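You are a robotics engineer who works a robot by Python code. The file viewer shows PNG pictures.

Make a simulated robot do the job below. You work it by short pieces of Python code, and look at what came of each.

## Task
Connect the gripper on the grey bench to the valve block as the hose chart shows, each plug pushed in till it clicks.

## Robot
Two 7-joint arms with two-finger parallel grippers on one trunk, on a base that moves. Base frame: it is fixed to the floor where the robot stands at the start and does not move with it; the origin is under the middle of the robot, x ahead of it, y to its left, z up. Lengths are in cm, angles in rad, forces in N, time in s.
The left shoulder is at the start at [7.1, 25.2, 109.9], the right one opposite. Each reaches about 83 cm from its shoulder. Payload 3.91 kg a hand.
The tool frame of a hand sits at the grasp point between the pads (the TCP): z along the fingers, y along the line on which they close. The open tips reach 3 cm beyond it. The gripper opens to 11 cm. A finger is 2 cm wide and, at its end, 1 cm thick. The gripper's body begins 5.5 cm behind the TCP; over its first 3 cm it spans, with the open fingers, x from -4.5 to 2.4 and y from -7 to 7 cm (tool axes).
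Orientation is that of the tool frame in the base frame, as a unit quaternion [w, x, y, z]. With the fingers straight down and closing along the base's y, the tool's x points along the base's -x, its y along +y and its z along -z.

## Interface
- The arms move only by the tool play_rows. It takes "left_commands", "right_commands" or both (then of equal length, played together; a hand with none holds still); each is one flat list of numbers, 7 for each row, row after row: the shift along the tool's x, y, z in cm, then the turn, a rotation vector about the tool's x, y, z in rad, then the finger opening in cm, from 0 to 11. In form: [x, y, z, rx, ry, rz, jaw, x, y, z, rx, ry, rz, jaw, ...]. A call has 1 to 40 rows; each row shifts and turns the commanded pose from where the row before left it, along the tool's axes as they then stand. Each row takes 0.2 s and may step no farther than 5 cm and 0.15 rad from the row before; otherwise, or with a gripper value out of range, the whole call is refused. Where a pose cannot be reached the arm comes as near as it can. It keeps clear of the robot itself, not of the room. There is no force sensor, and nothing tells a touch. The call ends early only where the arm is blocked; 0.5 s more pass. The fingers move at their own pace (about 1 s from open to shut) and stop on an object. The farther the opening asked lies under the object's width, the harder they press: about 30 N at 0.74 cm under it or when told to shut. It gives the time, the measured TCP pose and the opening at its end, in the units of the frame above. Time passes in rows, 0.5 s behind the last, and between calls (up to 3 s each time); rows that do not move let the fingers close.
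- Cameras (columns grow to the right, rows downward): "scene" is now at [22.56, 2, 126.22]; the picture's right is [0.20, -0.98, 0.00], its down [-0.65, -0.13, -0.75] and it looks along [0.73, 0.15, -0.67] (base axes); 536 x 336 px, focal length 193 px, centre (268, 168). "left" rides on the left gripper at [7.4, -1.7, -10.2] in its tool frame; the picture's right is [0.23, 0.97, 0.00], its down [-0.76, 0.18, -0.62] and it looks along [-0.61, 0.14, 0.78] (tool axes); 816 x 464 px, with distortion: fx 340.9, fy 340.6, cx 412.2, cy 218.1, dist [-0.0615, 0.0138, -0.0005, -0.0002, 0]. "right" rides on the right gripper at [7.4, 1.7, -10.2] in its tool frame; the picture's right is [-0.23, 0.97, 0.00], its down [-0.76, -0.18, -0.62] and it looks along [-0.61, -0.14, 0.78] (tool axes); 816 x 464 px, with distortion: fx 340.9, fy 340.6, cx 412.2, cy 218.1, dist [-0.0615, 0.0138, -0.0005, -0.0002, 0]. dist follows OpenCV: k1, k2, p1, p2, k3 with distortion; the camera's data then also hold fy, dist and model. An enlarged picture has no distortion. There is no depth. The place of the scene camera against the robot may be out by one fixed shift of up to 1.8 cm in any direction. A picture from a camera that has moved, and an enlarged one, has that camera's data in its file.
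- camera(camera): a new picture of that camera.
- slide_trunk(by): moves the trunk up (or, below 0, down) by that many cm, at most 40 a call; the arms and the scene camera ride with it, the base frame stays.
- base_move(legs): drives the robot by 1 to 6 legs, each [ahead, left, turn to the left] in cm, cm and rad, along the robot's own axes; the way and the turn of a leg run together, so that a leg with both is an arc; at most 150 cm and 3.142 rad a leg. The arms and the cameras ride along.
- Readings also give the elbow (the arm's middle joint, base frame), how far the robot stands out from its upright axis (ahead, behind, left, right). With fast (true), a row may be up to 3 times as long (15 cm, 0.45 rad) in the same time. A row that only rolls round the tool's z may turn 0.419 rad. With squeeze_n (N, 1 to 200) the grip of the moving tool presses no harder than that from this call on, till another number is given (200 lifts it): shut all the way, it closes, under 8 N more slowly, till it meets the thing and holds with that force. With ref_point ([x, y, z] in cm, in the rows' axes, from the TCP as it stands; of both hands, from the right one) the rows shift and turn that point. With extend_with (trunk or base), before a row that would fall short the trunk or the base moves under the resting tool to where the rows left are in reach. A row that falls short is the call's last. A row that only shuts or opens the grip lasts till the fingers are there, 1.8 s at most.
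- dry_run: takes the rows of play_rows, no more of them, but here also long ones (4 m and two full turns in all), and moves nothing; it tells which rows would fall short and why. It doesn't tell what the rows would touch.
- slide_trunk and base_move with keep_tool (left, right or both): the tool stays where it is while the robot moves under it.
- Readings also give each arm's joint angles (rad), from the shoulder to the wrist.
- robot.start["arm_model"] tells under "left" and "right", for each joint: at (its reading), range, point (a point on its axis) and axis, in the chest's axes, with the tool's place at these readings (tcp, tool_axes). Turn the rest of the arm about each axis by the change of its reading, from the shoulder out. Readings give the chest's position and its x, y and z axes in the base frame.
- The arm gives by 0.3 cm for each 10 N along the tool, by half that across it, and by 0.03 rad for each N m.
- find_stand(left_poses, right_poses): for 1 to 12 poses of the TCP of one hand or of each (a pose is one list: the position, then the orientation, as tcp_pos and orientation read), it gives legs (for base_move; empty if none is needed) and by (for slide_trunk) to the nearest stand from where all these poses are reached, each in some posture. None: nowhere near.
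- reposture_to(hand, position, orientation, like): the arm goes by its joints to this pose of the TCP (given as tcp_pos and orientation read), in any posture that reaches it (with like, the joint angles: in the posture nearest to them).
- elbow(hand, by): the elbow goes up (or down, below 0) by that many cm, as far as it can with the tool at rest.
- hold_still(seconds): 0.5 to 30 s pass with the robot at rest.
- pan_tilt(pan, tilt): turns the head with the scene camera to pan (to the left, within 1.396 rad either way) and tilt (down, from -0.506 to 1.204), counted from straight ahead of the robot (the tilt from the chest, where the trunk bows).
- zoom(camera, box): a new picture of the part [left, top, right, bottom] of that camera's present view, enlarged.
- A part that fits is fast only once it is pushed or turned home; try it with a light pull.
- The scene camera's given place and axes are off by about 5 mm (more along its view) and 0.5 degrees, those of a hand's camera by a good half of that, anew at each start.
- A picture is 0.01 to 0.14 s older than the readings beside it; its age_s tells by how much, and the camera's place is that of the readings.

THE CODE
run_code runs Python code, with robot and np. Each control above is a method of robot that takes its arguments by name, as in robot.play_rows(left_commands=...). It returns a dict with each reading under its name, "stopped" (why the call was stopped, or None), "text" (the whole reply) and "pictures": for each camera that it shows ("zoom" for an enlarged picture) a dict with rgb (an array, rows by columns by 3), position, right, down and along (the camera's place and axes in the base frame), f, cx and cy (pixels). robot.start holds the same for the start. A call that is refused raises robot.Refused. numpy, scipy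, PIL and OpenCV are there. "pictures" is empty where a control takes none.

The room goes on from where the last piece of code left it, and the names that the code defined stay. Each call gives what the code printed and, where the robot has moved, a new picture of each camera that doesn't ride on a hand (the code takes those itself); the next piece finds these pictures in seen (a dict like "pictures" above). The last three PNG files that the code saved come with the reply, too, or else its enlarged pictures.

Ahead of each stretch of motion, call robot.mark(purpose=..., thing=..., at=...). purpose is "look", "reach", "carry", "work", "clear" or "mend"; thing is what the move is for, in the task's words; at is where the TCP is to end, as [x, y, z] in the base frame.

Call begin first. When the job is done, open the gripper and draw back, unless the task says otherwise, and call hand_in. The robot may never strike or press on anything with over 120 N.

Request:
begin()

```text
The code runs in /workdir/runs/start0.
time_s: 0.0
left_tcp_pos: [33.64, 14.27, 122.02]
left_orientation: [-0.001, 0.0, 1.0, -0.001]
left_grip_width: 11.01
left_joint angles: [2.639, 0.585, -1.176, 1.894, 2.295, -2.011, 1.574]
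left_elbow: [31.46, 41.19, 125.96]
right_tcp_pos: [42.7, -25.66, 118.94]
right_orientation: [0.0, 0.0, 1.0, 0.001]
right_grip_width: 11.01
right_joint angles: [2.676, 0.846, -1.457, 1.765, 2.098, -2.011, 1.061]
right_elbow: [27.21, -48.2, 123.53]
trunk travel left (down, up): [-36.3, 15.1]
robot x, y, heading: [0.08, 0.27, 0.0]
stands out: [47.7, 30.3, 48.5, 55.2]
chest position: [5.34, 0.0, 110.97]
chest axes: [[0.8674, 0.0, -0.4977], [0.0, 1.0, 0.0], [0.4977, 0.0, 0.8674]]
head pan, tilt: [0.202, 0.73]
at 0 s; pictures: scene
```

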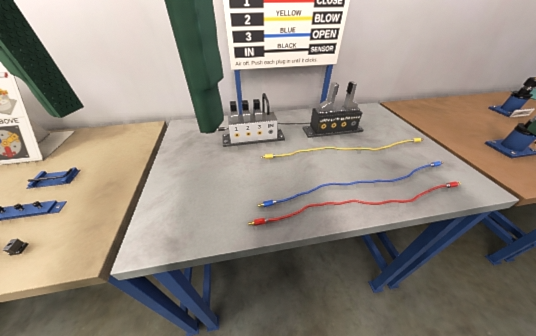

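```python
from PIL import Image
print(robot.start.keys())
for k,v in robot.start.items():
    if k not in('pictures','text'): print(k,v)
p=robot.start['pictures']['scene']
print({k:v for k,v in p.items() if k!='rgb'})
z=robot.zoom(camera='scene',box=[210,0,370,100])
z1=robot.zoom(camera='scene',box=[205,85,305,160])
z2=robot.zoom(camera='scene',box=[290,75,390,150])
print(z['text'])
```

```text
dict_keys(['stopped', 'text', 'time_s', 'left_tcp_pos', 'left_orientation', 'left_grip_width', 'left_joint angles', 'left_elbow', 'right_tcp_pos', 'right_orientation', 'right_grip_width', 'right_joint angles', 'right_elbow', 'trunk travel left (down, up)', 'robot x, y, heading', 'stands out', 'chest position', 'chest axes', 'head pan, tilt', 'pictures', 'arm_model'])
stopped None
time_s 0.0
left_tcp_pos [33.64, 14.27, 122.02]
left_orientation [-0.001, 0.0, 1.0, -0.001]
left_grip_width 11.01
left_joint angles [2.639, 0.585, -1.176, 1.894, 2.295, -2.011, 1.574]
left_elbow [31.46, 41.19, 125.96]
right_tcp_pos [42.7, -25.66, 118.94]
right_orientation [0.0, 0.0, 1.0, 0.001]
right_grip_width 11.01
right_joint angles [2.676, 0.846, -1.457, 1.765, 2.098, -2.011, 1.061]
right_elbow [27.21, -48.2, 123.53]
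trunk travel left (down, up) [-36.3, 15.1]
robot x, y, heading [0.08, 0.27, 0.0]
stands out [47.7, 30.3, 48.5, 55.2]
chest position [5.34, 0.0, 110.97]
chest axes [[0.8674, 0.0, -0.4977], [0.0, 1.0, 0.0], [0.4977, 0.0, 0.8674]]
head pan, tilt [0.202, 0.73]
arm_model {'left': {'at': [2.63894, 0.58538, -1.17583, 1.89438, 2.29563, -2.0101, 1.57429], 'range': [[-1.15192, 2.96706], [-0.40143, 2.56563], [-2.56563, 2.56563], [0.03491, 2.51327], [-2.86234, 2.86234], [-2.00713, 2.00713], [-3.00197, 3.00197]], 'point': [[2.0, 18.2, 0.0], [2.0, 25.2, 0.0], [6.01, 30.72, 7.29], [15.09, 41.28, 26.2], [14.03, 33.22, 32.49], [9.55, 14.32, 40.17], [12.29, 14.32, 35.4]], 'axis': [[0.0, -1.0, 0.0], [-0.8763, 0.0, 0.4817], [-0.4015, -0.5526, -0.7304], [0.9113, -0.3208, -0.2583], [0.2145, 0.9051, -0.3673], [-0.8673, 0.0036, -0.4977], [-0.4977, 0.0, 0.8673]], 'slides': [False, False, False, False, False, False, False], 'tcp': [19.01, 14.32, 23.69], 'tool_axes': [[-0.8673, 0.0001, -0.4977], [0.0001, 1.0, 0.0], [0.4977, 0.0, -0.8673]]}, 'right': {'at': [2.67629, 0.84683, -1.45787, 1.76418, 2.09806, -2.0101, 1.06046], 'range': [[-1.15192, 2.96706], [-0.40143, 2.56563], [-2.56563, 2.56563], [0.03491, 2.51327], [-2.86234, 2.86234], [-2.00713, 2.00713], [-3.00197, 3.00197]], 'point': [[2.0, -18.2, 0.0], [2.0, -25.2, 0.0], [4.97, -32.68, 5.91], [12.59, -48.16, 21.85], [15.29, -42.22, 29.79], [18.88, -25.72, 42.09], [21.62, -25.72, 37.32]], 'axis': [[0.0, -1.0, 0.0], [0.8937, 0.0, -0.4487], [0.2972, -0.7492, 0.5919], [-0.9259, -0.0746, 0.3704], [0.1719, 0.7898, 0.5888], [0.7567, -0.4886, 0.4344], [0.4978, -0.0002, -0.8673]], 'slides': [False, False, False, False, False, False, False], 'tcp': [28.34, -25.73, 25.61], 'tool_axes': [[-0.8673, 0.0001, -0.4978], [0.0002, 1.0, -0.0001], [0.4978, -0.0002, -0.8673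]]}}
{'position': array([ 22.56,   2.  , 126.22]), 'right': array([ 0.2012, -0.9796,  0.    ]), 'down': array([-0.6532, -0.1342, -0.7452]), 'along': array([ 0.73  ,  0.1499, -0.6668]), 'f': 193.4, 'cx': 268.0, 'cy': 168.0, 'age_s': 0.048}
3.35 times; it has an f, cx and cy of its own
at 0 s; pictures: 002_zoom.png, 003_zoom.png, 004_zoom.png
```

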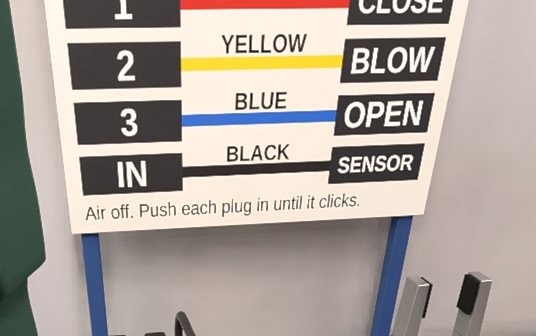

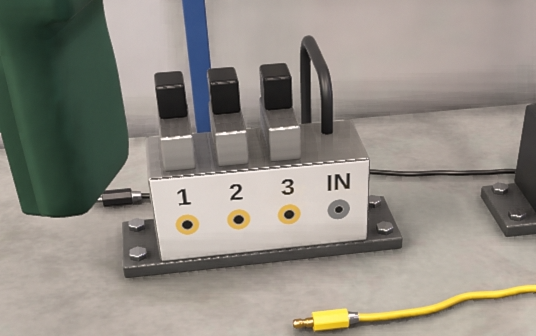

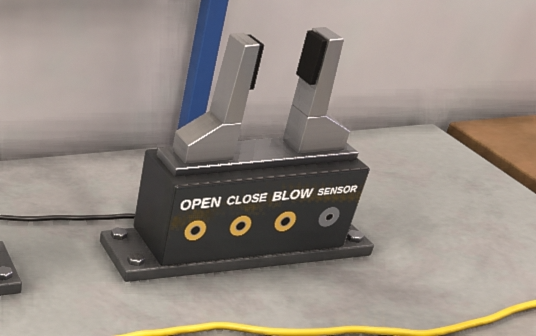

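```python
def save(p,name): Image.fromarray(np.asarray(p['rgb']).astype(np.uint8)).save(name)
L0=robot.camera(camera='left')['pictures']['left']; R0=robot.camera(camera='right')['pictures']['right']
save(L0,'L0.png'); save(R0,'R0.png')
print({k:v for k,v in L0.items() if k!='rgb'})
print({k:v for k,v in R0.items() if k!='rgb'})
z3=robot.zoom(camera='scene',box=[235,110,475,260])['pictures']['zoom']
save(z3,'z3.png')
```

```text
{'position': array([ 26.34,  12.49, 132.09]), 'right': array([-2.262e-01,  9.741e-01, -2.000e-04]), 'down': array([0.7617, 0.177 , 0.6234]), 'along': array([ 0.6073,  0.1408, -0.7819]), 'f': 340.9, 'cx': 412.2, 'cy': 218.1, 'fy': 340.6, 'dist': array([-0.0615,  0.0138, -0.0005, -0.0002,  0.    ]), 'model': 'radial', 'age_s': 0.039}
{'position': array([ 35.41, -24.03, 129.19]), 'right': array([2.268e-01, 9.739e-01, 9.000e-04]), 'down': array([ 0.762 , -0.1779,  0.6226]), 'along': array([ 0.6066, -0.1405, -0.7826]), 'f': 340.9, 'cx': 412.2, 'cy': 218.1, 'fy': 340.6, 'dist': array([-0.0615,  0.0138, -0.0005, -0.0002,  0.    ]), 'model': 'radial', 'age_s': 0.018}
at 0 s; pictures: L0.png, R0.png, z3.png
```

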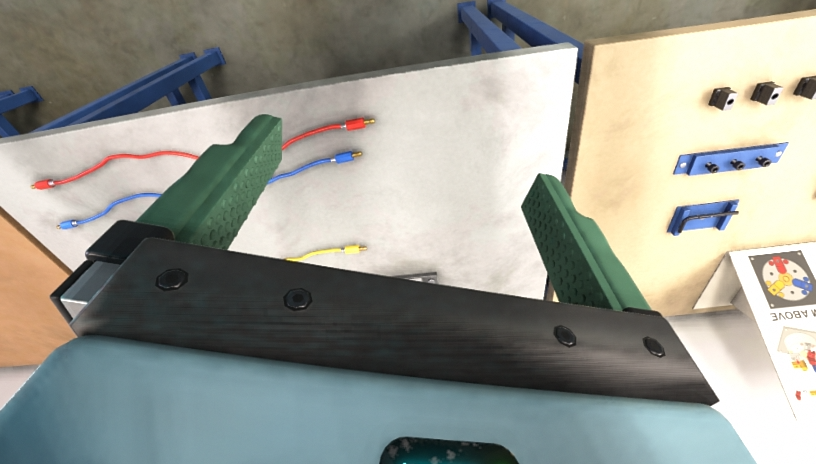

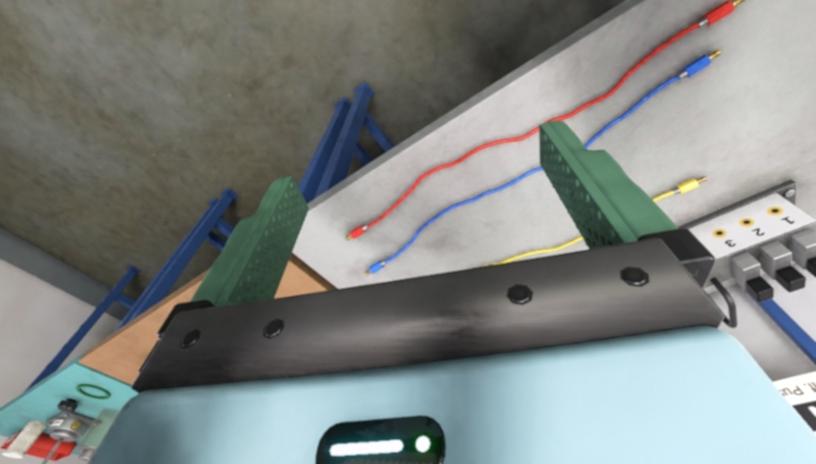

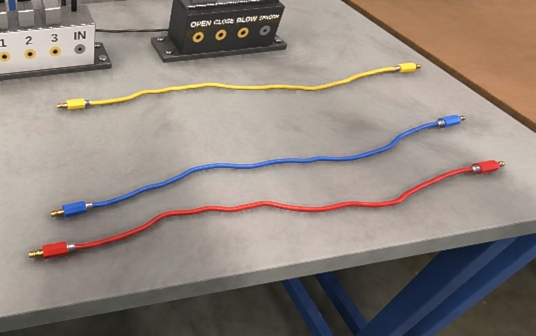

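```python
import cv2
S0=robot.start['pictures']['scene']
def ray(p,u,v):
    if 'dist' in p and p.get('dist') is not None:
        K=np.array([[p['f'],0,p['cx']],[0,p.get('fy',p['f']),p['cy']],[0,0,1]])
        xy=cv2.undistortPoints(np.array([[[u,v]]],float),K,np.array(p['dist'],float))[0,0]
    else: xy=[(u-p['cx'])/p['f'],(v-p['cy'])/p['f']]
    d=np.array(p['along'])+xy[0]*np.array(p['right'])+xy[1]*np.array(p['down'])
    return np.array(p['position'],float),d/np.linalg.norm(d)
def tri(*obs):
    A=np.zeros((3,3));b=np.zeros(3);rs=[]
    for p,u,v in obs:
        o,d=ray(p,u,v);M=np.eye(3)-np.outer(d,d);A+=M;b+=M@o;rs.append((o,M))
    X=np.linalg.solve(A,b)
    return X.round(2),[round(float(np.linalg.norm(M@(X-o))),2) for o,M in rs]
def onz(p,u,v,z):
    o,d=ray(p,u,v);return (o+d*(z-o[2])/d[2])
def proj(p,X):
    r=np.array(X,float)-p['position'];c=np.array([r@p['right'],r@p['down'],r@p['along']])
    if 'dist' in p and p.get('dist') is not None:
        K=np.array([[p['f'],0,p['cx']],[0,p.get('fy',p['f']),p['cy']],[0,0,1]])
        return cv2.projectPoints(c.reshape(1,3),np.zeros(3),np.zeros(3),K,np.array(p['dist'],float))[0].ravel()
    return np.array([p['cx']+p['f']*c[0]/c[2],p['cy']+p['f']*c[1]/c[2]])
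print('red L',tri((z3,54,250),(L0,356,124),(R0,720,13)))
print('blue L',tri((z3,74,209),(L0,344,157),(R0,698,65)))
print('yel L',tri((z3,76,104),(L0,352,250),(R0,688,186)))
print('red R',tri((z3,487,166),(L0,42,185),(R0,357,232)))
print('blue R',tri((z3,451,121),(L0,67,225),(R0,376,267)))
robot.mark(purpose='look',thing='hose chart')
r=robot.pan_tilt(pan=0.1,tilt=0.42)
print(r['text'])
S1=robot.camera(camera='scene')['pictures']['scene']
c=robot.zoom(camera='scene',box=[170,20,370,145])['pictures']['zoom']
save(c,'c.png')
```

```text
red L (array([47.57,  9.21, 85.79]), [0.09, 0.24, 0.27])
blue L (array([53.18,  8.13, 85.94]), [0.13, 0.23, 0.2])
yel L (array([72.39, 11.68, 85.94]), [0.21, 0.2, 0.11])
red R (array([ 68.87, -40.96,  87.  ]), [0.3, 0.3, 0.1])
blue R (array([ 77.66, -40.4 ,  86.88]), [0.28, 0.25, 0.09])
time_s: 1.2
left_tcp_pos: [33.64, 14.27, 122.02]
left_orientation: [-0.001, 0.0, 1.0, -0.001]
left_grip_width: 11.01
left_joint angles: [2.639, 0.585, -1.176, 1.894, 2.295, -2.011, 1.574]
left_elbow: [31.46, 41.19, 125.96]
right_tcp_pos: [42.7, -25.66, 118.94]
right_orientation: [0.0, 0.0, 1.0, 0.001]
right_grip_width: 11.01
right_joint angles: [2.676, 0.846, -1.457, 1.765, 2.098, -2.011, 1.061]
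right_elbow: [27.21, -48.2, 123.53]
trunk travel left (down, up): [-36.3, 15.1]
robot x, y, heading: [0.08, 0.27, 0.0]
stands out: [47.7, 30.3, 48.5, 55.2]
chest position: [5.34, 0.0, 110.97]
chest axes: [[0.8674, 0.0, -0.4977], [0.0, 1.0, 0.0], [0.4977, 0.0, 0.8674]]
head pan, tilt: [0.099, 0.421]
at 1 s; pictures: scene, c.png
```

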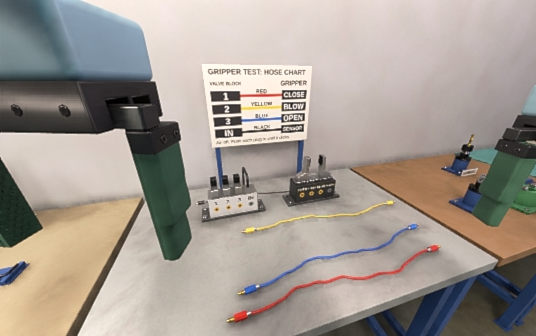

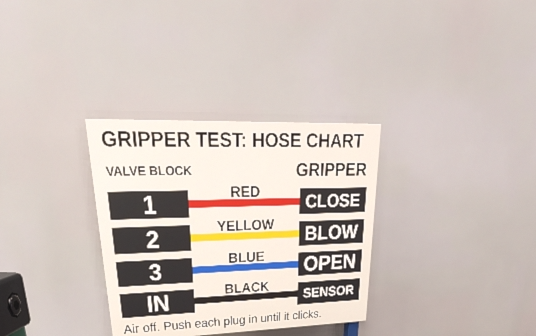

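```python
a=robot.zoom(camera='scene',box=[185,165,275,225])['pictures']['zoom']
b=robot.zoom(camera='scene',box=[265,150,355,210])['pictures']['zoom']
d=robot.zoom(camera='scene',box=[320,150,450,260])['pictures']['zoom']
def up(p,name,s=2): 
    im=Image.fromarray(np.asarray(p['rgb']).astype(np.uint8)); im.resize((im.width*s,im.height*s),Image.LANCZOS).save(name)
up(a,'a.png');up(b,'b.png');up(d,'d.png')
print({k:v for k,v in a.items() if k!='rgb'},a['rgb'].shape)
```

```text
{'position': array([ 23.94,   1.12, 129.53]), 'right': array([ 0.1001, -0.995 ,  0.    ]), 'down': array([-0.4058, -0.0408, -0.913 ]), 'along': array([ 0.9085,  0.0914, -0.4079]), 'f': 1082.8, 'cx': 480.8, 'cy': 16.8, 'age_s': 0.027} (336, 536, 3)
at 1 s; pictures: a.png, b.png, d.png
```

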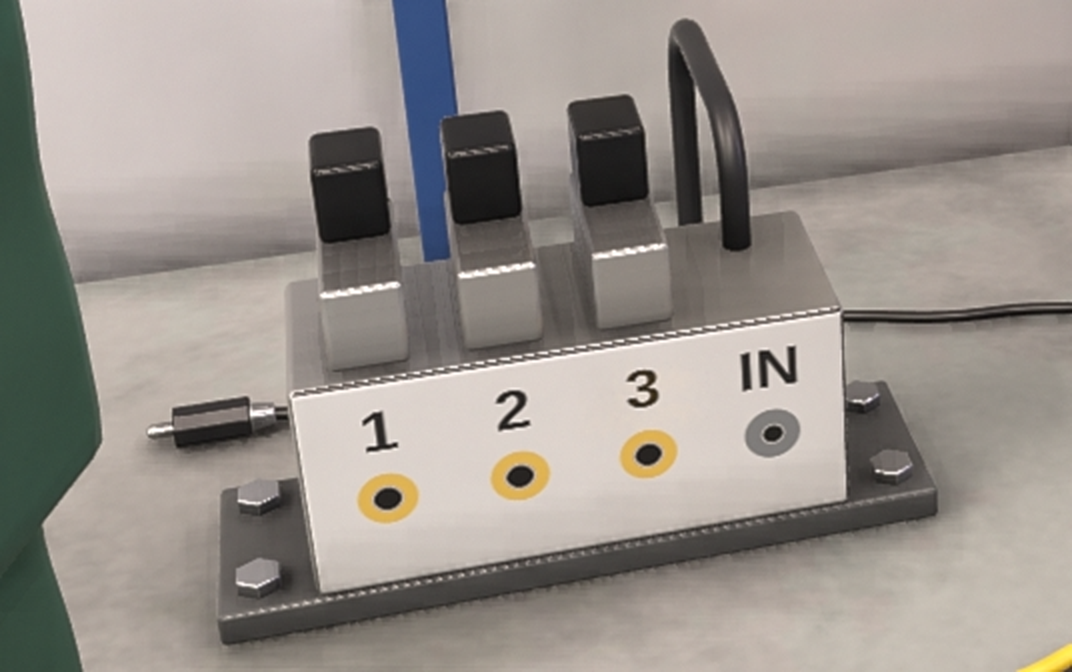

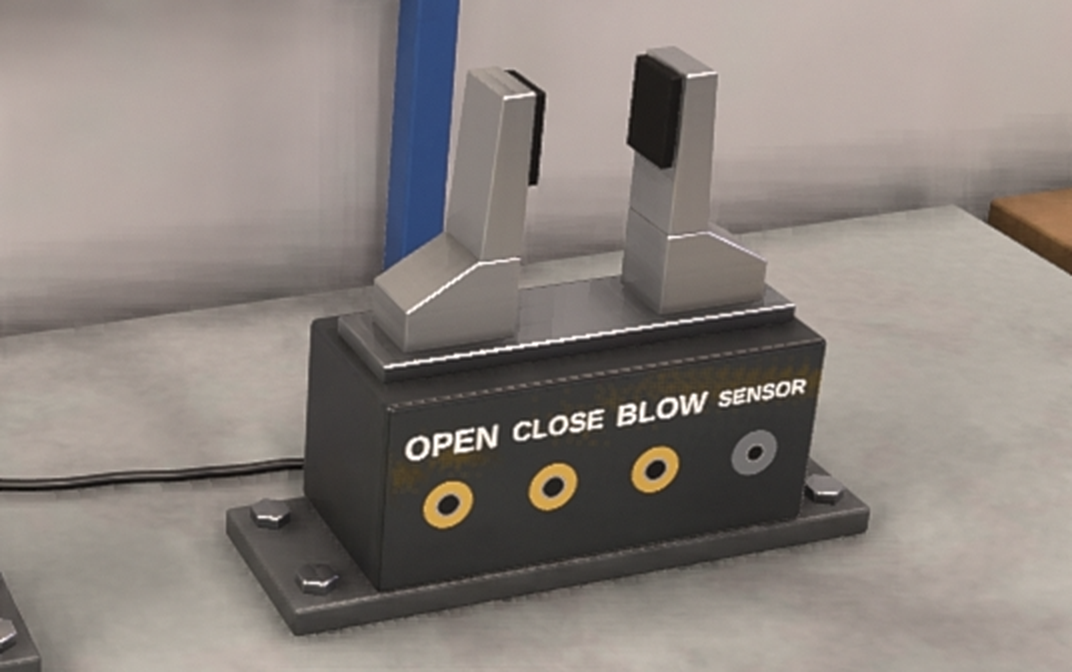

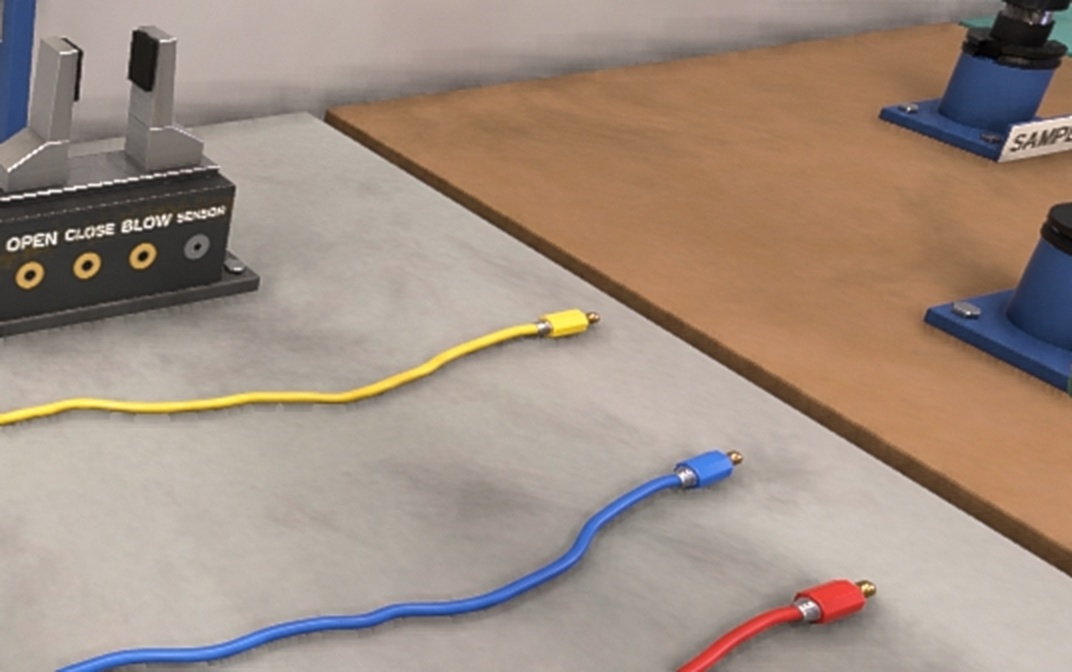

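```python
ZT=85.2
np.set_printoptions(precision=2,suppress=True)
for n,(u,v) in dict(FL=(111,277),FR=(517,201),BL=(166,121),BR=(381,102)).items(): print(n,onz(S0,u,v,ZT))
print('valve base', [onz(a,u/2,v/2,ZT) for u,v in[(221,643),(937,514)]])
print('grip base', [onz(b,u/2,v/2,ZT) for u,v in[(297,634),(868,530)]])
print('black plug', [onz(a,u/2,v/2,ZT+0.6) for u,v in[(148,433),(174,425),(250,418),(280,412)]])
print('black cable', [onz(a,u/2,v/2,ZT+0.2) for u,v in[(845,316),(1070,308)]], [onz(b,u/2,v/2,ZT+0.2) for u,v in[(0,485),(303,463)]])
print('socket1',tri((a,388/2,498/2),(R0,775,211)))
print('socket2',tri((a,520/2,476/2),(R0,747,222)))
print('socket3',tri((a,648/2,454/2),(R0,720,233)))
for n,pts in dict(red=[(30,254),(43,251),(67,248),(75,246),(472,168),(478,167),(497,165),(504,164)],blue=[(51,212),(63,209),(85,206),(93,205),(438,123),(444,122),(459,119),(466,118)],yel=[(57,106),(67,104),(85,103),(91,102),(396,69),(400,68),(415,67),(421,66)]).items():
    print(n,[onz(z3,u,v,ZT+0.7) for u,v in pts])
```

```text
FL [30.05 34.82 85.2 ]
FR [ 67.9 -56.6  85.2]
BL [88.66 61.05 85.2 ]
BR [129.01 -35.46  85.2 ]
valve base [array([74.62, 29.14, 85.2 ]), array([83.3 ,  7.92, 85.2 ])]
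grip base [array([86.9 , -0.61, 85.2 ]), array([ 95.67, -21.88,  85.2 ])]
black plug [array([84.35, 35.85, 85.8 ]), array([84.91, 35.15, 85.8 ]), array([85.59, 32.66, 85.8 ]), array([86.06, 31.75, 85.8 ])]
black cable [array([95.14, 12.82, 85.4 ]), array([96.6 ,  4.19, 85.4 ])] [array([95.26, 10.84, 85.4 ]), array([98.08, -0.8 , 85.4 ])]
socket1 (array([78.24, 24.76, 88.61]), [0.26, 0.26])
socket2 (array([79.5 , 20.86, 88.79]), [0.23, 0.23])
socket3 (array([80.91, 17.04, 88.9 ]), [0.22, 0.22])
red [array([46.46, 11.64, 85.9 ]), array([47.09, 10.38, 85.9 ]), array([47.96,  7.95, 85.9 ]), array([48.38,  7.16, 85.9 ]), array([ 69.8 , -40.14,  85.9 ]), array([ 70.15, -40.98,  85.9 ]), array([ 71.04, -43.54,  85.9 ]), array([ 71.42, -44.51,  85.9 ])]
blue [array([52.26, 10.77, 85.9 ]), array([52.96,  9.51, 85.9 ]), array([53.9 ,  7.09, 85.9 ]), array([54.24,  6.19, 85.9 ]), array([ 78.62, -39.53,  85.9 ]), array([ 79.04, -40.46,  85.9 ]), array([ 80.2 , -42.86,  85.9 ]), array([ 80.66, -43.95,  85.9 ])]
yel [array([71.46, 14.59, 85.9 ]), array([72.23, 13.23, 85.9 ]), array([73.02, 10.62, 85.9 ]), array([73.44,  9.78, 85.9 ]), array([ 92.39, -38.38,  85.9 ]), array([ 92.84, -39.13,  85.9 ]), array([ 93.68, -41.7 ,  85.9 ]), array([ 94.21, -42.8 ,  85.9 ])]
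at 1 s; pictures: none, as the robot has not moved
```

```python
e=robot.zoom(camera='scene',box=[205,275,295,332])['pictures']['zoom']
f=robot.zoom(camera='left',box=[290,95,426,172])['pictures']['zoom']
g=robot.zoom(camera='scene',box=[90,110,290,270])['pictures']['zoom']
up(e,'e.png');save(f,'f.png');up(g,'g.png')
print(f['rgb'].shape,f['f'])
```

```text
(459, 816, 3) 1984.5
at 1 s; pictures: e.png, f.png, g.png
```

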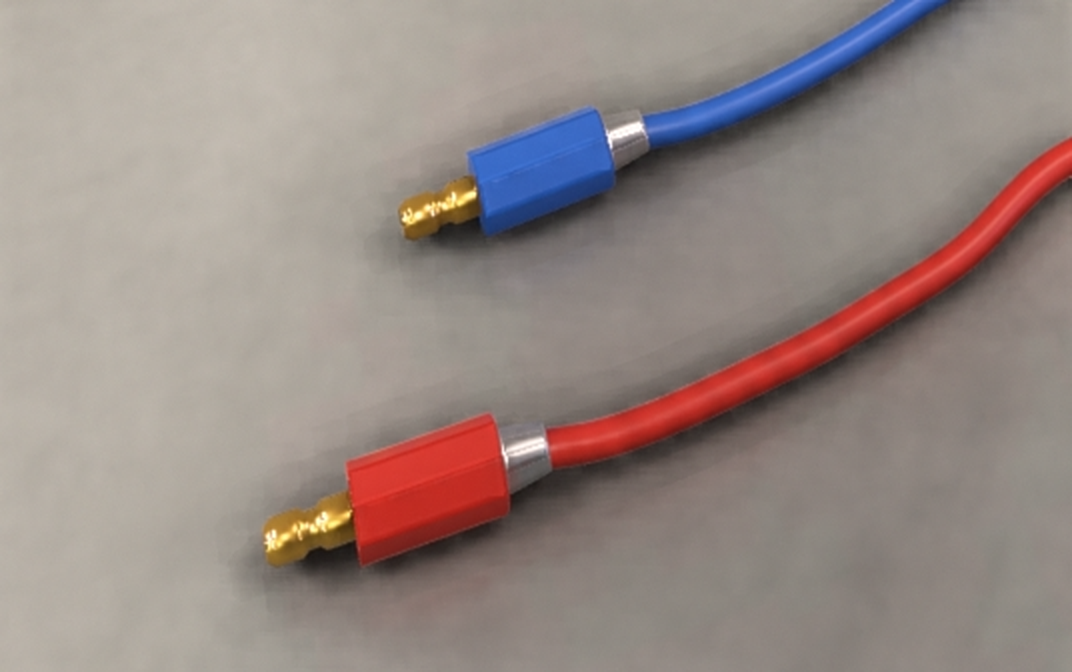

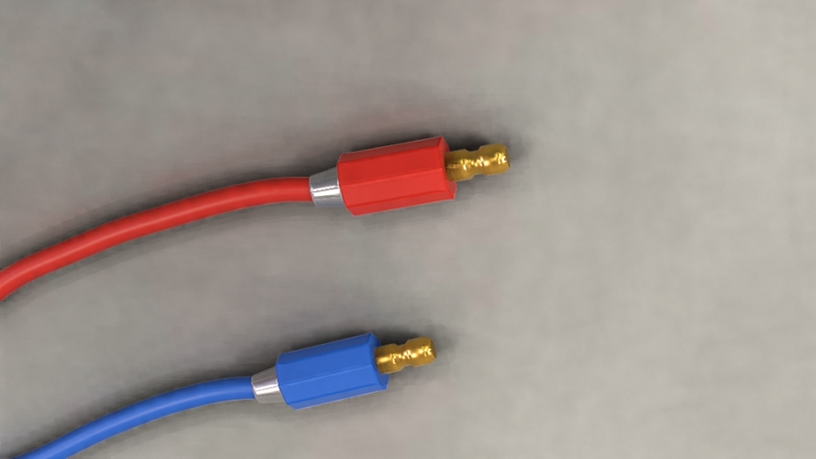

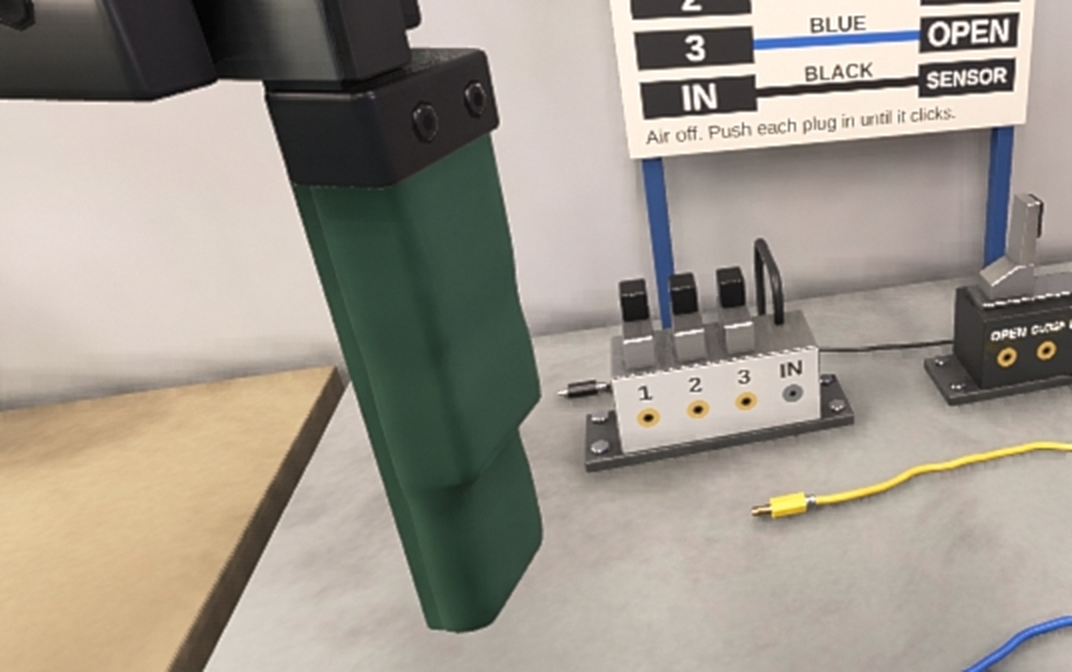

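```python
from scipy.spatial.transform import Rotation as Rot
def q2R(q): return Rot.from_quat([q[1],q[2],q[3],q[0]]).as_matrix()
def R2q(R):
    q=Rot.from_matrix(R).as_quat(); return [float(q[3]),float(q[0]),float(q[1]),float(q[2])]
f1=robot.zoom(camera='left',box=[100,100,380,260])['pictures']['zoom']
f2=robot.zoom(camera='left',box=[450,160,730,320])['pictures']['zoom']
save(f1,'f1.png');save(f2,'f2.png')
```

```text
at 1 s; pictures: f1.png, f2.png
```

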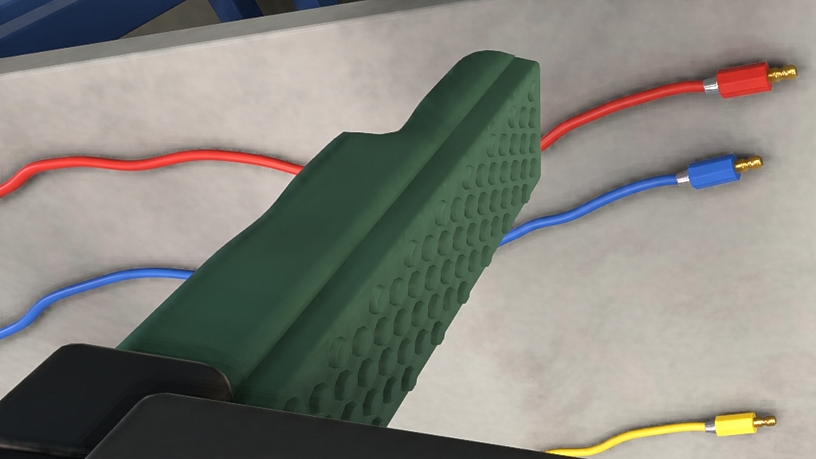

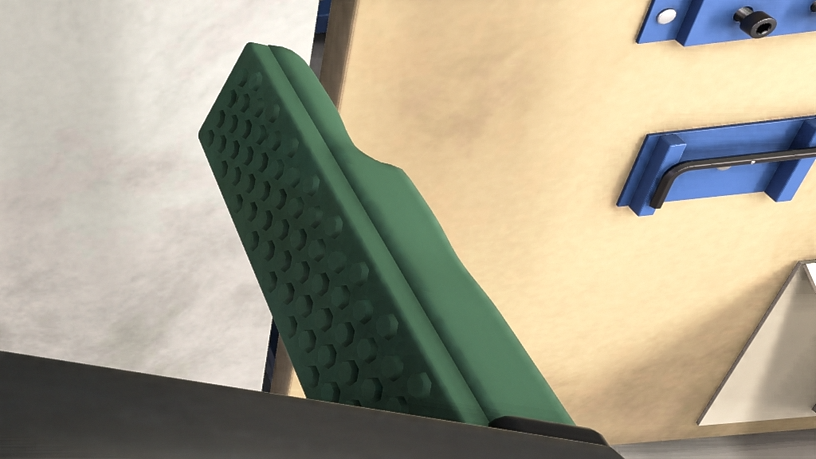

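```python
st=robot.start
Rl=q2R(st['left_orientation']);pl=np.array(st['left_tcp_pos'])
def ontool(p,u,v,axis,val,R=Rl,t=pl):
    o,d=ray(p,u,v);o=R.T@(o-t);d=R.T@d
    return o+d*(val-o[axis])/d[axis]
print('f1',[ontool(f1,u,v,1,-5.5) for u,v in[(539,63),(540,178),(387,426),(290,410)]])
print('f2',[ontool(f2,u,v,1,5.5) for u,v in[(247,44),(198,135),(306,398),(458,418)]])
print('f2 outer',[ontool(f2,u,v,0,1.0) for u,v in[(270,45),(300,55),(355,148),(403,169),(460,262),(574,423)]])
print('f1 outer',[ontool(f1,u,v,0,1.0) for u,v in[(515,55),(470,55),(400,131),(344,132),(260,220),(117,348)]])
TH=0.393
nb=np.array([np.cos(TH),np.sin(TH),0]);lb=np.array([-np.sin(TH),np.cos(TH),0]);zb=np.array([0,0,1.])
B=np.c_[nb,lb,zb]
def onn(p,u,v,n):
    o,d=ray(p,u,v);return B.T@(o+d*(n-o@nb)/(d@nb))
print('valve face',[onn(a,u/2,v/2,81.0) for u,v in[(292,397),(320,592),(840,312),(846,498),(388,498),(520,476),(648,454),(772,433)]])
print('valve base',[onn(a,u/2,v/2,80.1) for u,v in[(221,643),(221,620),(937,514),(937,490)]])
print('grip face',[onn(b,u/2,v/2,81.0) for u,v in[(387,408),(380,588),(825,340),(802,515),(448,504),(553,487),(655,469),(754,452)]])
print('solenoid top',[onn(a,u/2,v/2,84) for u,v in[(315,168),(383,163)]], 'valve', [onn(a,u/2,v/2,82) for u,v in[(322,294),(330,368)]])
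print('loop',[onn(a,u/2,v/2,n) for u,v,n in[(736,247,84),(685,20,88),(685,20,86)]])
print('fingers',[onn(b,u/2,v/2,83) for u,v in[(503,97),(717,73)]])
print('chart',[[onn(S1,u,v,n) for u,v in[(202,64),(311,66),(212,147),(308,139)]] for n in (98,102)])
```

```text
f1 [array([ 1.25, -5.5 ,  2.39]), array([-0.59, -5.5 ,  2.38]), array([-0.56, -5.5 , -2.98]), array([ 1.07, -5.5 , -4.43])]
f2 [array([0.9 , 5.5 , 2.98]), array([-0.99,  5.5 ,  2.97]), array([-1.03,  5.5 , -2.61]), array([ 0.92,  5.5 , -4.31])]
f2 outer [array([1.  , 5.83, 2.91]), array([1.  , 6.32, 2.78]), array([1.  , 6.25, 0.3 ]), array([ 1.  ,  6.86, -0.  ]), array([ 1.  ,  6.77, -1.86]), array([ 1.  ,  6.86, -4.2 ])]
f1 outer [array([ 1.  , -6.01,  2.99]), array([ 1.  , -6.54,  2.7 ]), array([ 1.  , -6.53,  0.32]), array([ 1.  , -7.06,  0.06]), array([ 1. , -7. , -1.9]), array([ 1.  , -7.09, -3.98])]
valve face [array([81.  , -4.73, 93.  ]), array([81.  , -4.69, 85.75]), array([ 81.  , -21.67,  92.99]), array([ 81.  , -21.71,  85.74]), array([81.  , -7.1 , 88.82]), array([ 81.  , -11.16,  88.81]), array([ 81.  , -15.23,  88.82]), array([ 81.  , -19.29,  88.82])]
valve base [array([80.1 , -1.66, 85.19]), array([80.1 , -1.77, 86.05]), array([ 80.1 , -24.62,  85.11]), array([ 80.1 , -24.62,  86.08])]
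grip face [array([ 81.  , -37.16,  93.1 ]), array([ 81.  , -37.37,  85.78]), array([ 81.  , -54.37,  93.1 ]), array([ 81.  , -54.6 ,  85.66]), array([ 81.  , -39.78,  88.82]), array([ 81.  , -43.88,  88.79]), array([ 81.  , -47.98,  88.81]), array([ 81.  , -52.07,  88.82])]
solenoid top [array([84.  , -6.18, 99.03]), array([84.  , -8.18, 98.9 ])] valve [array([82.  , -5.95, 95.8 ]), array([82.  , -5.89, 93.19])]
loop [array([ 84.  , -18.93,  94.19]), array([ 88.  , -18.3 , 100.71]), array([ 86.  , -17.99, 101.6 ])]
fingers [array([ 83.  , -41.63, 103.18]), array([ 83.  , -49.78, 103.15])]
chart [[array([ 98.  ,  -8.14, 134.83]), array([ 98.  , -48.12, 135.  ]), array([ 98.  ,  -8.06, 106.24]), array([ 98.  , -49.54, 106.11])], [array([102.  ,  -8.14, 135.11]), array([102.  , -50.24, 135.29]), array([102.  ,  -8.06, 105.  ]), array([102.  , -51.74, 104.87])]]
at 1 s; pictures: none, as the robot has not moved
```

```python
from scipy.optimize import least_squares
AM=st['arm_model']
def fk(h,q,full=False):
    m=AM[h];R=np.eye(3);t=np.zeros(3);pts=[]
    for i in range(7):
        ax=np.array(m['axis'][i]);ax=ax/np.linalg.norm(ax);p=np.array(m['point'][i])
        pts.append(R@p+t)
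        Ri=Rot.from_rotvec(ax*(q[i]-m['at'][i])).as_matrix()
        t=R@(p-Ri@p)+t;R=R@Ri
    P=R@np.array(m['tcp'])+t;Rt=R@np.array(m['tool_axes']).T
    return (P,Rt,pts) if full else (P,Rt)
CR=np.array(st['chest axes']).T;CP=np.array(st['chest position'])
P,Rt=fk('left',st['left_joint angles']);print(CR@P+CP,CR@Rt)
def ori(yaw,phi,roll=0):
    a=np.array([np.cos(yaw),np.sin(yaw),0]);z=np.sin(phi)*a-np.cos(phi)*zb;x=-np.cos(phi)*a-np.sin(phi)*zb
    return Rot.from_rotvec(a*roll).as_matrix()@np.c_[x,np.cross(z,x),z]
def ik(h,Pw,Rw,q0,dz=0):
    Pc=CR.T@(Pw-CP-np.array([0,0,dz]));Rc=CR.T@Rw
    rg=np.array(AM[h]['range']);mid=rg.mean(1);hw=(rg[:,1]-rg[:,0])/2
    def f(q):
        P,R=fk(h,q)
        return np.r_[P-Pc,30*Rot.from_matrix(R@Rc.T).as_rotvec(),0.3*((q-mid)/hw)**4]
    s=least_squares(f,np.clip(q0,rg[:,0]+1e-3,rg[:,1]-1e-3),bounds=(rg[:,0],rg[:,1]))
    return s.x,np.linalg.norm(s.fun[:6]),np.min(np.minimum(s.x-rg[:,0],rg[:,1]-s.x))
def tcp_for(c,yaw,phi,roll=0,up=0.18):
    R=ori(yaw,phi,roll);return np.array(c)-up*zb-3*R[:,2],R
H=np.pi/2
T={'left':[('yel',(71.6,-16.8,86),H),('s2',(79.3,-11.2,89),0),('blue',(52.5,-12.8,86),H),('s3',(79.3,-15.2,89),0),('red',(47.4,-9.7,86),H),('s1',(79.3,-7.1,89),0),('blk',(91.7,-1.2,86),H)],
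   'right':[('yel',(70.7,-73,86),-H),('blow',(79.3,-48,89),0),('blue',(57.6,-69,86),-H),('open',(79.3,-39.8,89),0),('red',(49,-66.1,86),-H),('close',(79.3,-43.9,89),0),('blk',(92,-55,86),-H)]}
for (n0,l0,dz) in [(10,-35,0),(18,-35,0),(18,-35,8),(25,-33,5)]:
  print('stand',n0,l0,dz)
  for h in T:
    q=np.array(st[h+'_joint angles'])
    for nme,c,yaw in T[h]:
        Pw,Rw=tcp_for(np.array(c)-[n0,l0,0],yaw,0.44)
        q,e,mg=ik(h,Pw,Rw,q,dz)
        print('  ',h,nme,q,round(e,2),round(mg,2),CR@fk(h,q,True)[2][3]+CP+[0,0,dz])
poses={h:[list(B@tcp_for(c,y,0.44)[0])+R2q(B@tcp_for(c,y,0.44)[1]) for _,c,y in T[h]] for h in T}
for sl in (slice(0,6),slice(0,7)):
    try: print(robot.find_stand(left_poses=poses['left'][sl],right_poses=poses['right'][sl])['text'])
    except Exception as ex: print(ex)
```

```text
[ 33.63  14.33 122.06] [[-1.  0.  0.]
 [ 0.  1.  0.]
 [-0.  0. -1.]]
stand 10 -35 0
   left yel [ 2.21  0.22 -1.94  1.14  1.55 -1.65  2.46] 0.0 0.36 [ 40.05  29.73 112.88]
   left s2 [ 2.    0.64 -1.46  1.4   1.18 -1.29  0.79] 0.0 0.71 [ 35.49  42.62 107.68]
   left blue [ 2.08  0.64 -1.7   2.07  1.44 -1.9   3.  ] 0.04 0.0 [ 35.53  42.69 109.33]
   left s3 [ 2.02  0.56 -1.49  1.38  1.17 -1.31  0.86] 0.0 0.7 [ 36.83  40.26 107.96]
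   left red [ 1.92  0.8  -1.53  2.27  1.38 -2.01  3.  ] 1.3 0.0 [ 31.99  47.05 105.73]
   left s1 [ 1.98  0.71 -1.43  1.39  1.2  -1.28  0.71] 0.0 0.73 [ 34.08  44.71 107.41]
   left blk [ 2.02  0.08 -1.42  0.19  0.96 -1.42  1.69] 8.87 0.15 [ 40.42  24.94 107.91]
   right yel [ 2.19  0.68 -1.86  1.34  1.35 -1.63  2.23] 0.0 0.38 [ 34.63 -44.02 111.72]
   right blow [ 2.04  0.4  -1.52  1.32  1.16 -1.32  0.96] 0.0 0.68 [ 38.82 -35.51 108.41]
   right blue [ 2.27  0.88 -1.93  1.96  1.38 -1.71  2.64] 0.0 0.3 [ 30.26 -49.05 113.18]
   right open [ 2.05  0.19 -1.54  1.17  1.15 -1.33  1.02] 0.0 0.59 [ 40.3  -28.61 108.73]
   right red [ 2.3   0.92 -1.96  2.27  1.42 -1.75  2.91] 0.01 0.09 [ 29.25 -49.94 113.58]
   right close [ 2.05  0.3  -1.53  1.26  1.16 -1.33  1.  ] 0.0 0.68 [ 39.72 -32.22 108.61]
   right blk [ 2.   -0.11 -1.2   0.19  0.75 -1.49  1.84] 10.29 0.15 [ 39.83 -18.89 108.03]
stand 18 -35 0
   left yel [ 2.3   0.35 -1.99  1.57  1.6  -1.63  2.74] 0.0 0.26 [ 38.81  34.12 115.42]
   left s2 [ 2.02  0.82 -1.51  1.78  1.16 -1.34  1.01] 0.0 0.67 [ 32.02  47.38 108.39]
   left blue [ 1.88  0.77 -1.49  2.3   1.39 -2.01  3.  ] 4.36 0.0 [ 32.5   46.22 104.65]
   left s3 [ 2.05  0.72 -1.55  1.77  1.15 -1.36  1.09] 0.0 0.65 [ 34.02  44.93 108.86]
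   left red [ 1.79  0.96 -1.43  2.51  1.37 -2.01  3.  ] 5.37 0.0 [ 27.62  50.85 103.92]
   left s1 [ 1.99  0.9  -1.47  1.78  1.17 -1.32  0.91] 0.0 0.69 [ 29.91  49.51 107.95]
   left blk [ 2.02  0.08 -1.5   0.19  1.05 -1.53  1.7 ] 2.11 0.16 [ 40.42  24.89 107.81]
   right yel [ 2.24  0.88 -1.89  1.74  1.34 -1.68  2.43] 0.0 0.33 [ 30.45 -48.96 112.39]
   right blow [ 2.09  0.55 -1.6   1.71  1.15 -1.37  1.21] 0.0 0.63 [ 37.03 -40.01 109.71]
   right blue [ 2.28  1.01 -1.94  2.26  1.37 -1.76  2.81] 0.01 0.19 [ 26.97 -51.91 112.75]
   right open [ 2.11  0.33 -1.64  1.58  1.17 -1.39  1.31] 0.0 0.62 [ 39.56 -33.02 110.45]
   right red [ 1.86  1.05 -1.51  2.51  1.35 -2.01  3.  ] 1.31 0.0 [ 25.66 -52.67 105.86]
   right close [ 2.1   0.44 -1.62  1.66  1.16 -1.38  1.27] 0.0 0.63 [ 38.47 -36.64 110.14]
   right blk [ 2.02 -0.12 -1.44  0.19  0.99 -1.59  1.87] 3.67 0.15 [ 39.68 -18.15 107.9 ]
stand 18 -35 8
   left yel [ 2.07  0.35 -1.91  1.51  1.4  -1.63  2.75] 0.0 0.25 [ 39.25  34.04 116.27]
   left s2 [ 1.81  0.8  -1.47  1.74  0.99 -1.26  1.01] 0.0 0.75 [ 31.59  46.88 111.21]
   left blue [ 1.59  0.73 -1.47  2.24  1.1  -2.01  3.  ] 2.79 0.0 [ 30.7   45.17 105.33]
   left s3 [ 1.84  0.7  -1.51  1.73  0.98 -1.29  1.1 ] 0.0 0.72 [ 33.57  44.47 111.4 ]
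   left red [ 1.46  0.9  -1.42  2.44  1.02 -2.01  3.  ] 3.65 0.0 [ 25.93  49.41 104.75]
   left s1 [ 1.77  0.88 -1.42  1.74  1.01 -1.23  0.92] 0.0 0.77 [ 29.51  48.98 111.09]
   left blk [ 1.88  0.08 -1.27  0.19  0.81 -1.42  1.73] 2.95 0.16 [ 39.92  24.9  111.83]
   right yel [ 1.99  0.86 -1.79  1.67  1.18 -1.61  2.45] 0.0 0.39 [ 30.87 -48.45 114.84]
   right blow [ 1.89  0.54 -1.57  1.67  0.97 -1.32  1.21] 0.0 0.69 [ 36.6  -39.6  111.84]
   right blue [ 1.94  1.   -1.82  2.19  1.14 -1.74  2.81] 0.01 0.19 [ 27.2  -51.61 114.17]
   right open [ 1.92  0.32 -1.61  1.54  0.98 -1.34  1.31] 0.0 0.67 [ 39.15 -32.66 112.28]
   right red [ 1.55  1.01 -1.5   2.46  1.03 -1.98  3.  ] 0.02 0.0 [ 24.48 -51.84 107.78]
   right close [ 1.91  0.43 -1.6   1.62  0.98 -1.33  1.27] 0.0 0.68 [ 38.06 -36.26 112.09]
   right blk [ 1.88 -0.12 -1.3   0.19  0.82 -1.49  1.91] 4.49 0.15 [ 39.22 -18.27 112.01]
stand 25 -33 5
   left yel [ 2.2   0.36 -1.98  1.8   1.52 -1.62  2.99] 0.01 0.01 [ 39.1   34.47 117.22]
   left s2 [ 1.92  0.88 -1.56  2.05  1.   -1.35  1.23] 0.0 0.47 [ 30.29  48.88 110.93]
   left blue [ 1.51  0.82 -1.39  2.44  1.13 -2.01  3.  ] 7.93 0.0 [ 28.1   47.57 101.78]
   left s3 [ 1.96  0.77 -1.61  2.02  1.   -1.37  1.32] 0.0 0.49 [ 32.91  46.1  111.43]
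   left red [ 1.4   0.92 -1.37  2.51  1.08 -2.01  3.  ] 8.96 0.0 [ 24.65  49.97 101.05]
   left s1 [ 1.87  0.99 -1.5   2.05  1.01 -1.32  1.12] 0.0 0.46 [ 27.48  51.29 110.55]
   left blk [ 2.02  0.37 -1.77  0.89  1.28 -1.58  2.12] 0.0 0.43 [ 39.03  34.52 112.1 ]
   right yel [ 2.06  1.06 -1.82  1.98  1.19 -1.68  2.53] 0.0 0.32 [ 25.79 -52.85 113.62]
   right blow [ 1.99  0.68 -1.64  2.    1.01 -1.39  1.38] 0.0 0.51 [ 34.59 -43.91 111.84]
   right blue [ 1.98  1.18 -1.83  2.46  1.15 -1.8   2.88] 0.01 0.06 [ 22.21 -54.89 112.51]
   right open [ 2.04  0.44 -1.7   1.88  1.04 -1.4   1.52] 0.0 0.6 [ 38.4  -36.67 112.95]
   right red [ 1.53  1.09 -1.47  2.51  1.12 -2.01  3.  ] 5.4 0.0 [ 22.44 -53.36 105.6 ]
   right close [ 2.02  0.56 -1.67  1.95  1.02 -1.4   1.46] 0.0 0.56 [ 36.72 -40.42 112.43]
   right blk [ 2.01  0.14 -1.78  0.73  1.32 -1.62  2.19] 0.0 0.39 [ 40.29 -26.88 111.72]
legs: [[30.0, 0.0, 0.0]]
by: 0.0
legs: [[37.5, 0.0, 0.0], [0.0, 0.0, 0.262]]
by: 10.0
at 1 s; pictures: scene
```

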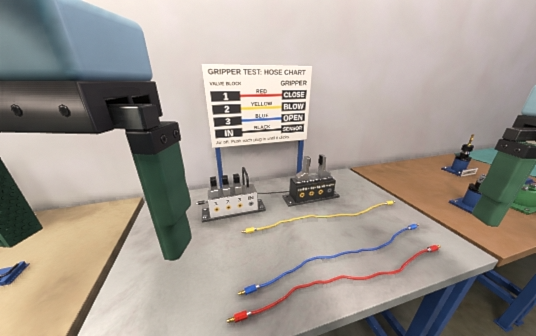

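```python
res=[]
PHI=0.38
for n0 in (0,4,8):
 for l0 in (-34,-39,-44):
  for hd in (0,0.12):
   for dz in (0,):
    Rh=Rot.from_rotvec([0,0,-hd]).as_matrix();out=[]
    for h in T:
        q=np.array(st[h+'_joint angles']);o=[]
        for nme,c,yaw in T[h][:6]:
            Pw,Rw=tcp_for(np.array(c)-[n0,l0,0],yaw,PHI)
            q,e,mg=ik(h,Rh@Pw,Rh@Rw,q,dz);o.append((e,mg,q[3],q[6]))
        o=np.array(o);out.append([o[:,0].max(),o[:,1].min(),o[:,2].min(),o[:,3].max()])
    print(n0,l0,hd,dz,np.array(out).ravel())
print('rail',[ontool(L0,u,v,2,-5.5) for u,v in[(148,238),(662,315),(88,250),(125,220)]])
```

```text
0 -34 0 0 [19.17  0.    0.03  2.72 18.61  0.    0.03  1.69]
0 -34 0.12 0 [16.5   0.    0.03  1.91  0.01  0.29  0.43  2.65]
0 -39 0 0 [ 1.11  0.16  0.2   2.72 18.26  0.    0.03  1.8 ]
0 -39 0.12 0 [17.18  0.    0.03  1.84 20.87  0.    0.03  2.5 ]
0 -44 0 0 [15.62  0.    0.03  2.6  17.42  0.    0.03  1.86]
0 -44 0.12 0 [17.38  0.    0.03  1.78 20.08  0.    0.03  2.08]
4 -34 0 0 [0.01 0.07 0.62 2.93 0.   0.29 0.57 2.71]
4 -34 0.12 0 [1.36 0.12 0.2  2.86 0.01 0.26 0.92 2.74]
4 -39 0 0 [ 0.01  0.18  0.76  2.82 21.62  0.    0.03  2.55]
4 -39 0.12 0 [0.44 0.17 0.21 2.76 0.01 0.12 0.76 2.88]
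4 -44 0 0 [ 0.    0.29  0.81  2.68 20.7   0.    0.03  2.64]
4 -44 0.12 0 [0.02 0.31 0.35 2.64 0.01 0.01 0.44 2.99]
8 -34 0 0 [0.04 0.   1.01 3.   0.01 0.2  0.98 2.8 ]
8 -34 0.12 0 [0.01 0.03 0.72 2.97 0.01 0.18 1.2  2.82]
8 -39 0 0 [0.01 0.09 1.1  2.92 0.01 0.07 0.81 2.93]
8 -39 0.12 0 [0.01 0.14 0.84 2.86 0.01 0.02 1.08 2.98]
8 -44 0 0 [0.01 0.24 1.13 2.76 0.03 0.   0.54 3.  ]
8 -44 0.12 0 [0.   0.28 0.91 2.73 1.27 0.   0.9  3.  ]
rail [array([ 2.2 , -5.65, -5.5 ]), array([ 2.26,  5.35, -5.5 ]), array([ 1.57, -6.94, -5.5 ]), array([ 2.57, -5.96, -5.5 ])]
at 1 s; pictures: none, as the robot has not moved
```

```python
def leg_to(r,n0,l0,hd):
    x,y,h=r['robot x, y, heading'];g=n0*nb+l0*lb
    d=Rot.from_rotvec([0,0,-h]).apply(g-[x,y,0]);th=hd-h
    if abs(th)>1e-3: d=Rot.from_rotvec([0,0,-th/2]).apply(d)*(th/2)/np.sin(th/2)
    return [float(d[0]),float(d[1]),float(th)]
leg=leg_to(st,7,-38,TH+0.02);print(leg)
robot.mark(purpose='reach',thing='yellow hose',at=[72.6,11.9,88.5])
r=robot.base_move(legs=[leg]);print(r['text'])
r=robot.pan_tilt(pan=0.0,tilt=0.68)
S2=robot.camera(camera='scene')['pictures']['scene']
L2=robot.camera(camera='left')['pictures']['left']; R2=robot.camera(camera='right')['pictures']['right']
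save(L2,'L.png'); save(R2,'R.png');up(S2,'S.png')
```

```text
[13.889444988944176, -36.55017666930506, 0.41300000000000003]
time_s: 5.2
left_tcp_pos: [46.44, -5.99, 121.98]
left_orientation: [0.0, -0.199, 0.98, 0.001]
left_grip_width: 11.01
left_joint angles: [2.639, 0.585, -1.176, 1.894, 2.295, -2.011, 1.574]
left_elbow: [33.98, 17.89, 126.21]
right_tcp_pos: [70.32, -39.48, 118.97]
right_orientation: [0.0, -0.199, 0.98, 0.0]
right_grip_width: 11.01
right_joint angles: [2.676, 0.846, -1.457, 1.765, 2.098, -2.011, 1.061]
right_elbow: [64.71, -66.18, 123.74]
trunk travel left (down, up): [-36.3, 15.1]
robot x, y, heading: [20.96, -32.06, 0.4]
stands out: [47.8, 30.3, 48.5, 55.2]
chest position: [26.0, -30.21, 110.78]
chest axes: [[0.7989, 0.3375, -0.4979], [-0.389, 0.9213, 0.0003], [0.4588, 0.1934, 0.8673]]
head pan, tilt: [0.099, 0.421]
at 6 s; pictures: scene, L.png, R.png, S.png
```

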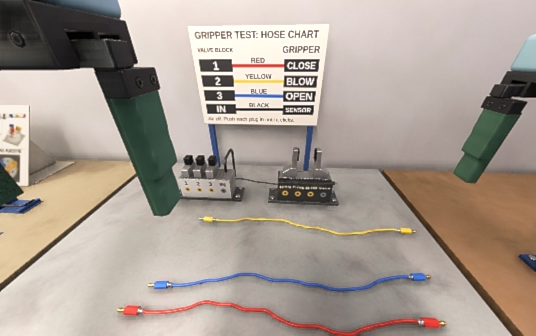

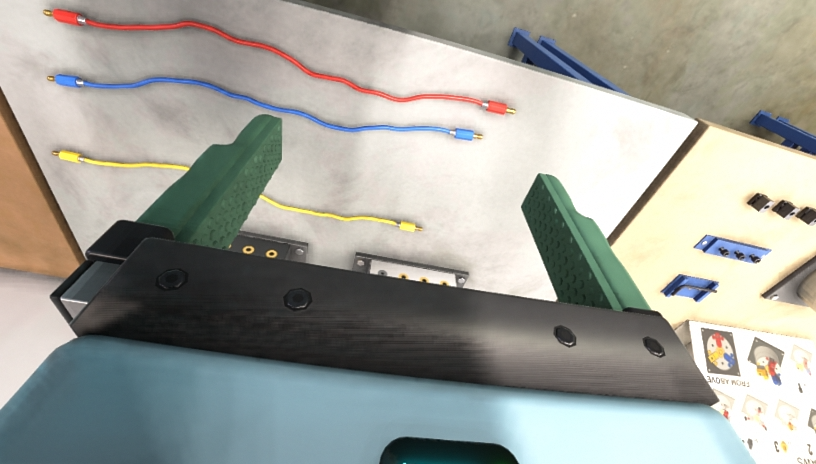

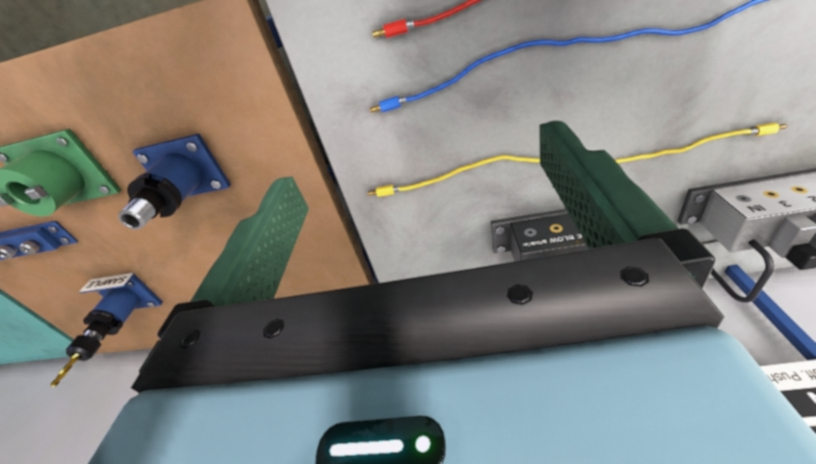

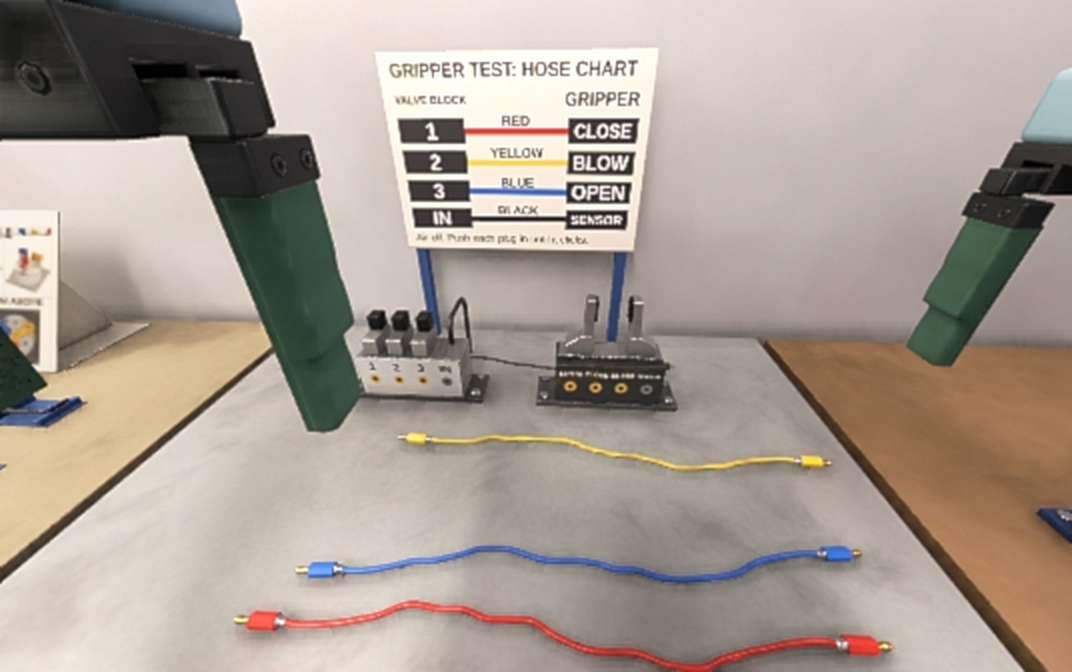

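```python
def Z(cam,box,name=None,s=None):
    p=robot.zoom(camera=cam,box=[float(x) for x in box])['pictures']['zoom']
    if name: up(p,name,s or (2 if cam=='scene' else 1))
    return p
sg=Z('scene',[258,145,348,210],'sg.png')
sv=Z('scene',[165,145,255,210],'sv.png')
rv=Z('right',[640,150,816,330],'rv.png')
print(sg['rgb'].shape,rv['rgb'].shape)
```

```text
(336, 536, 3) (459, 816, 3)
at 6 s; pictures: sg.png, sv.png, rv.png
```

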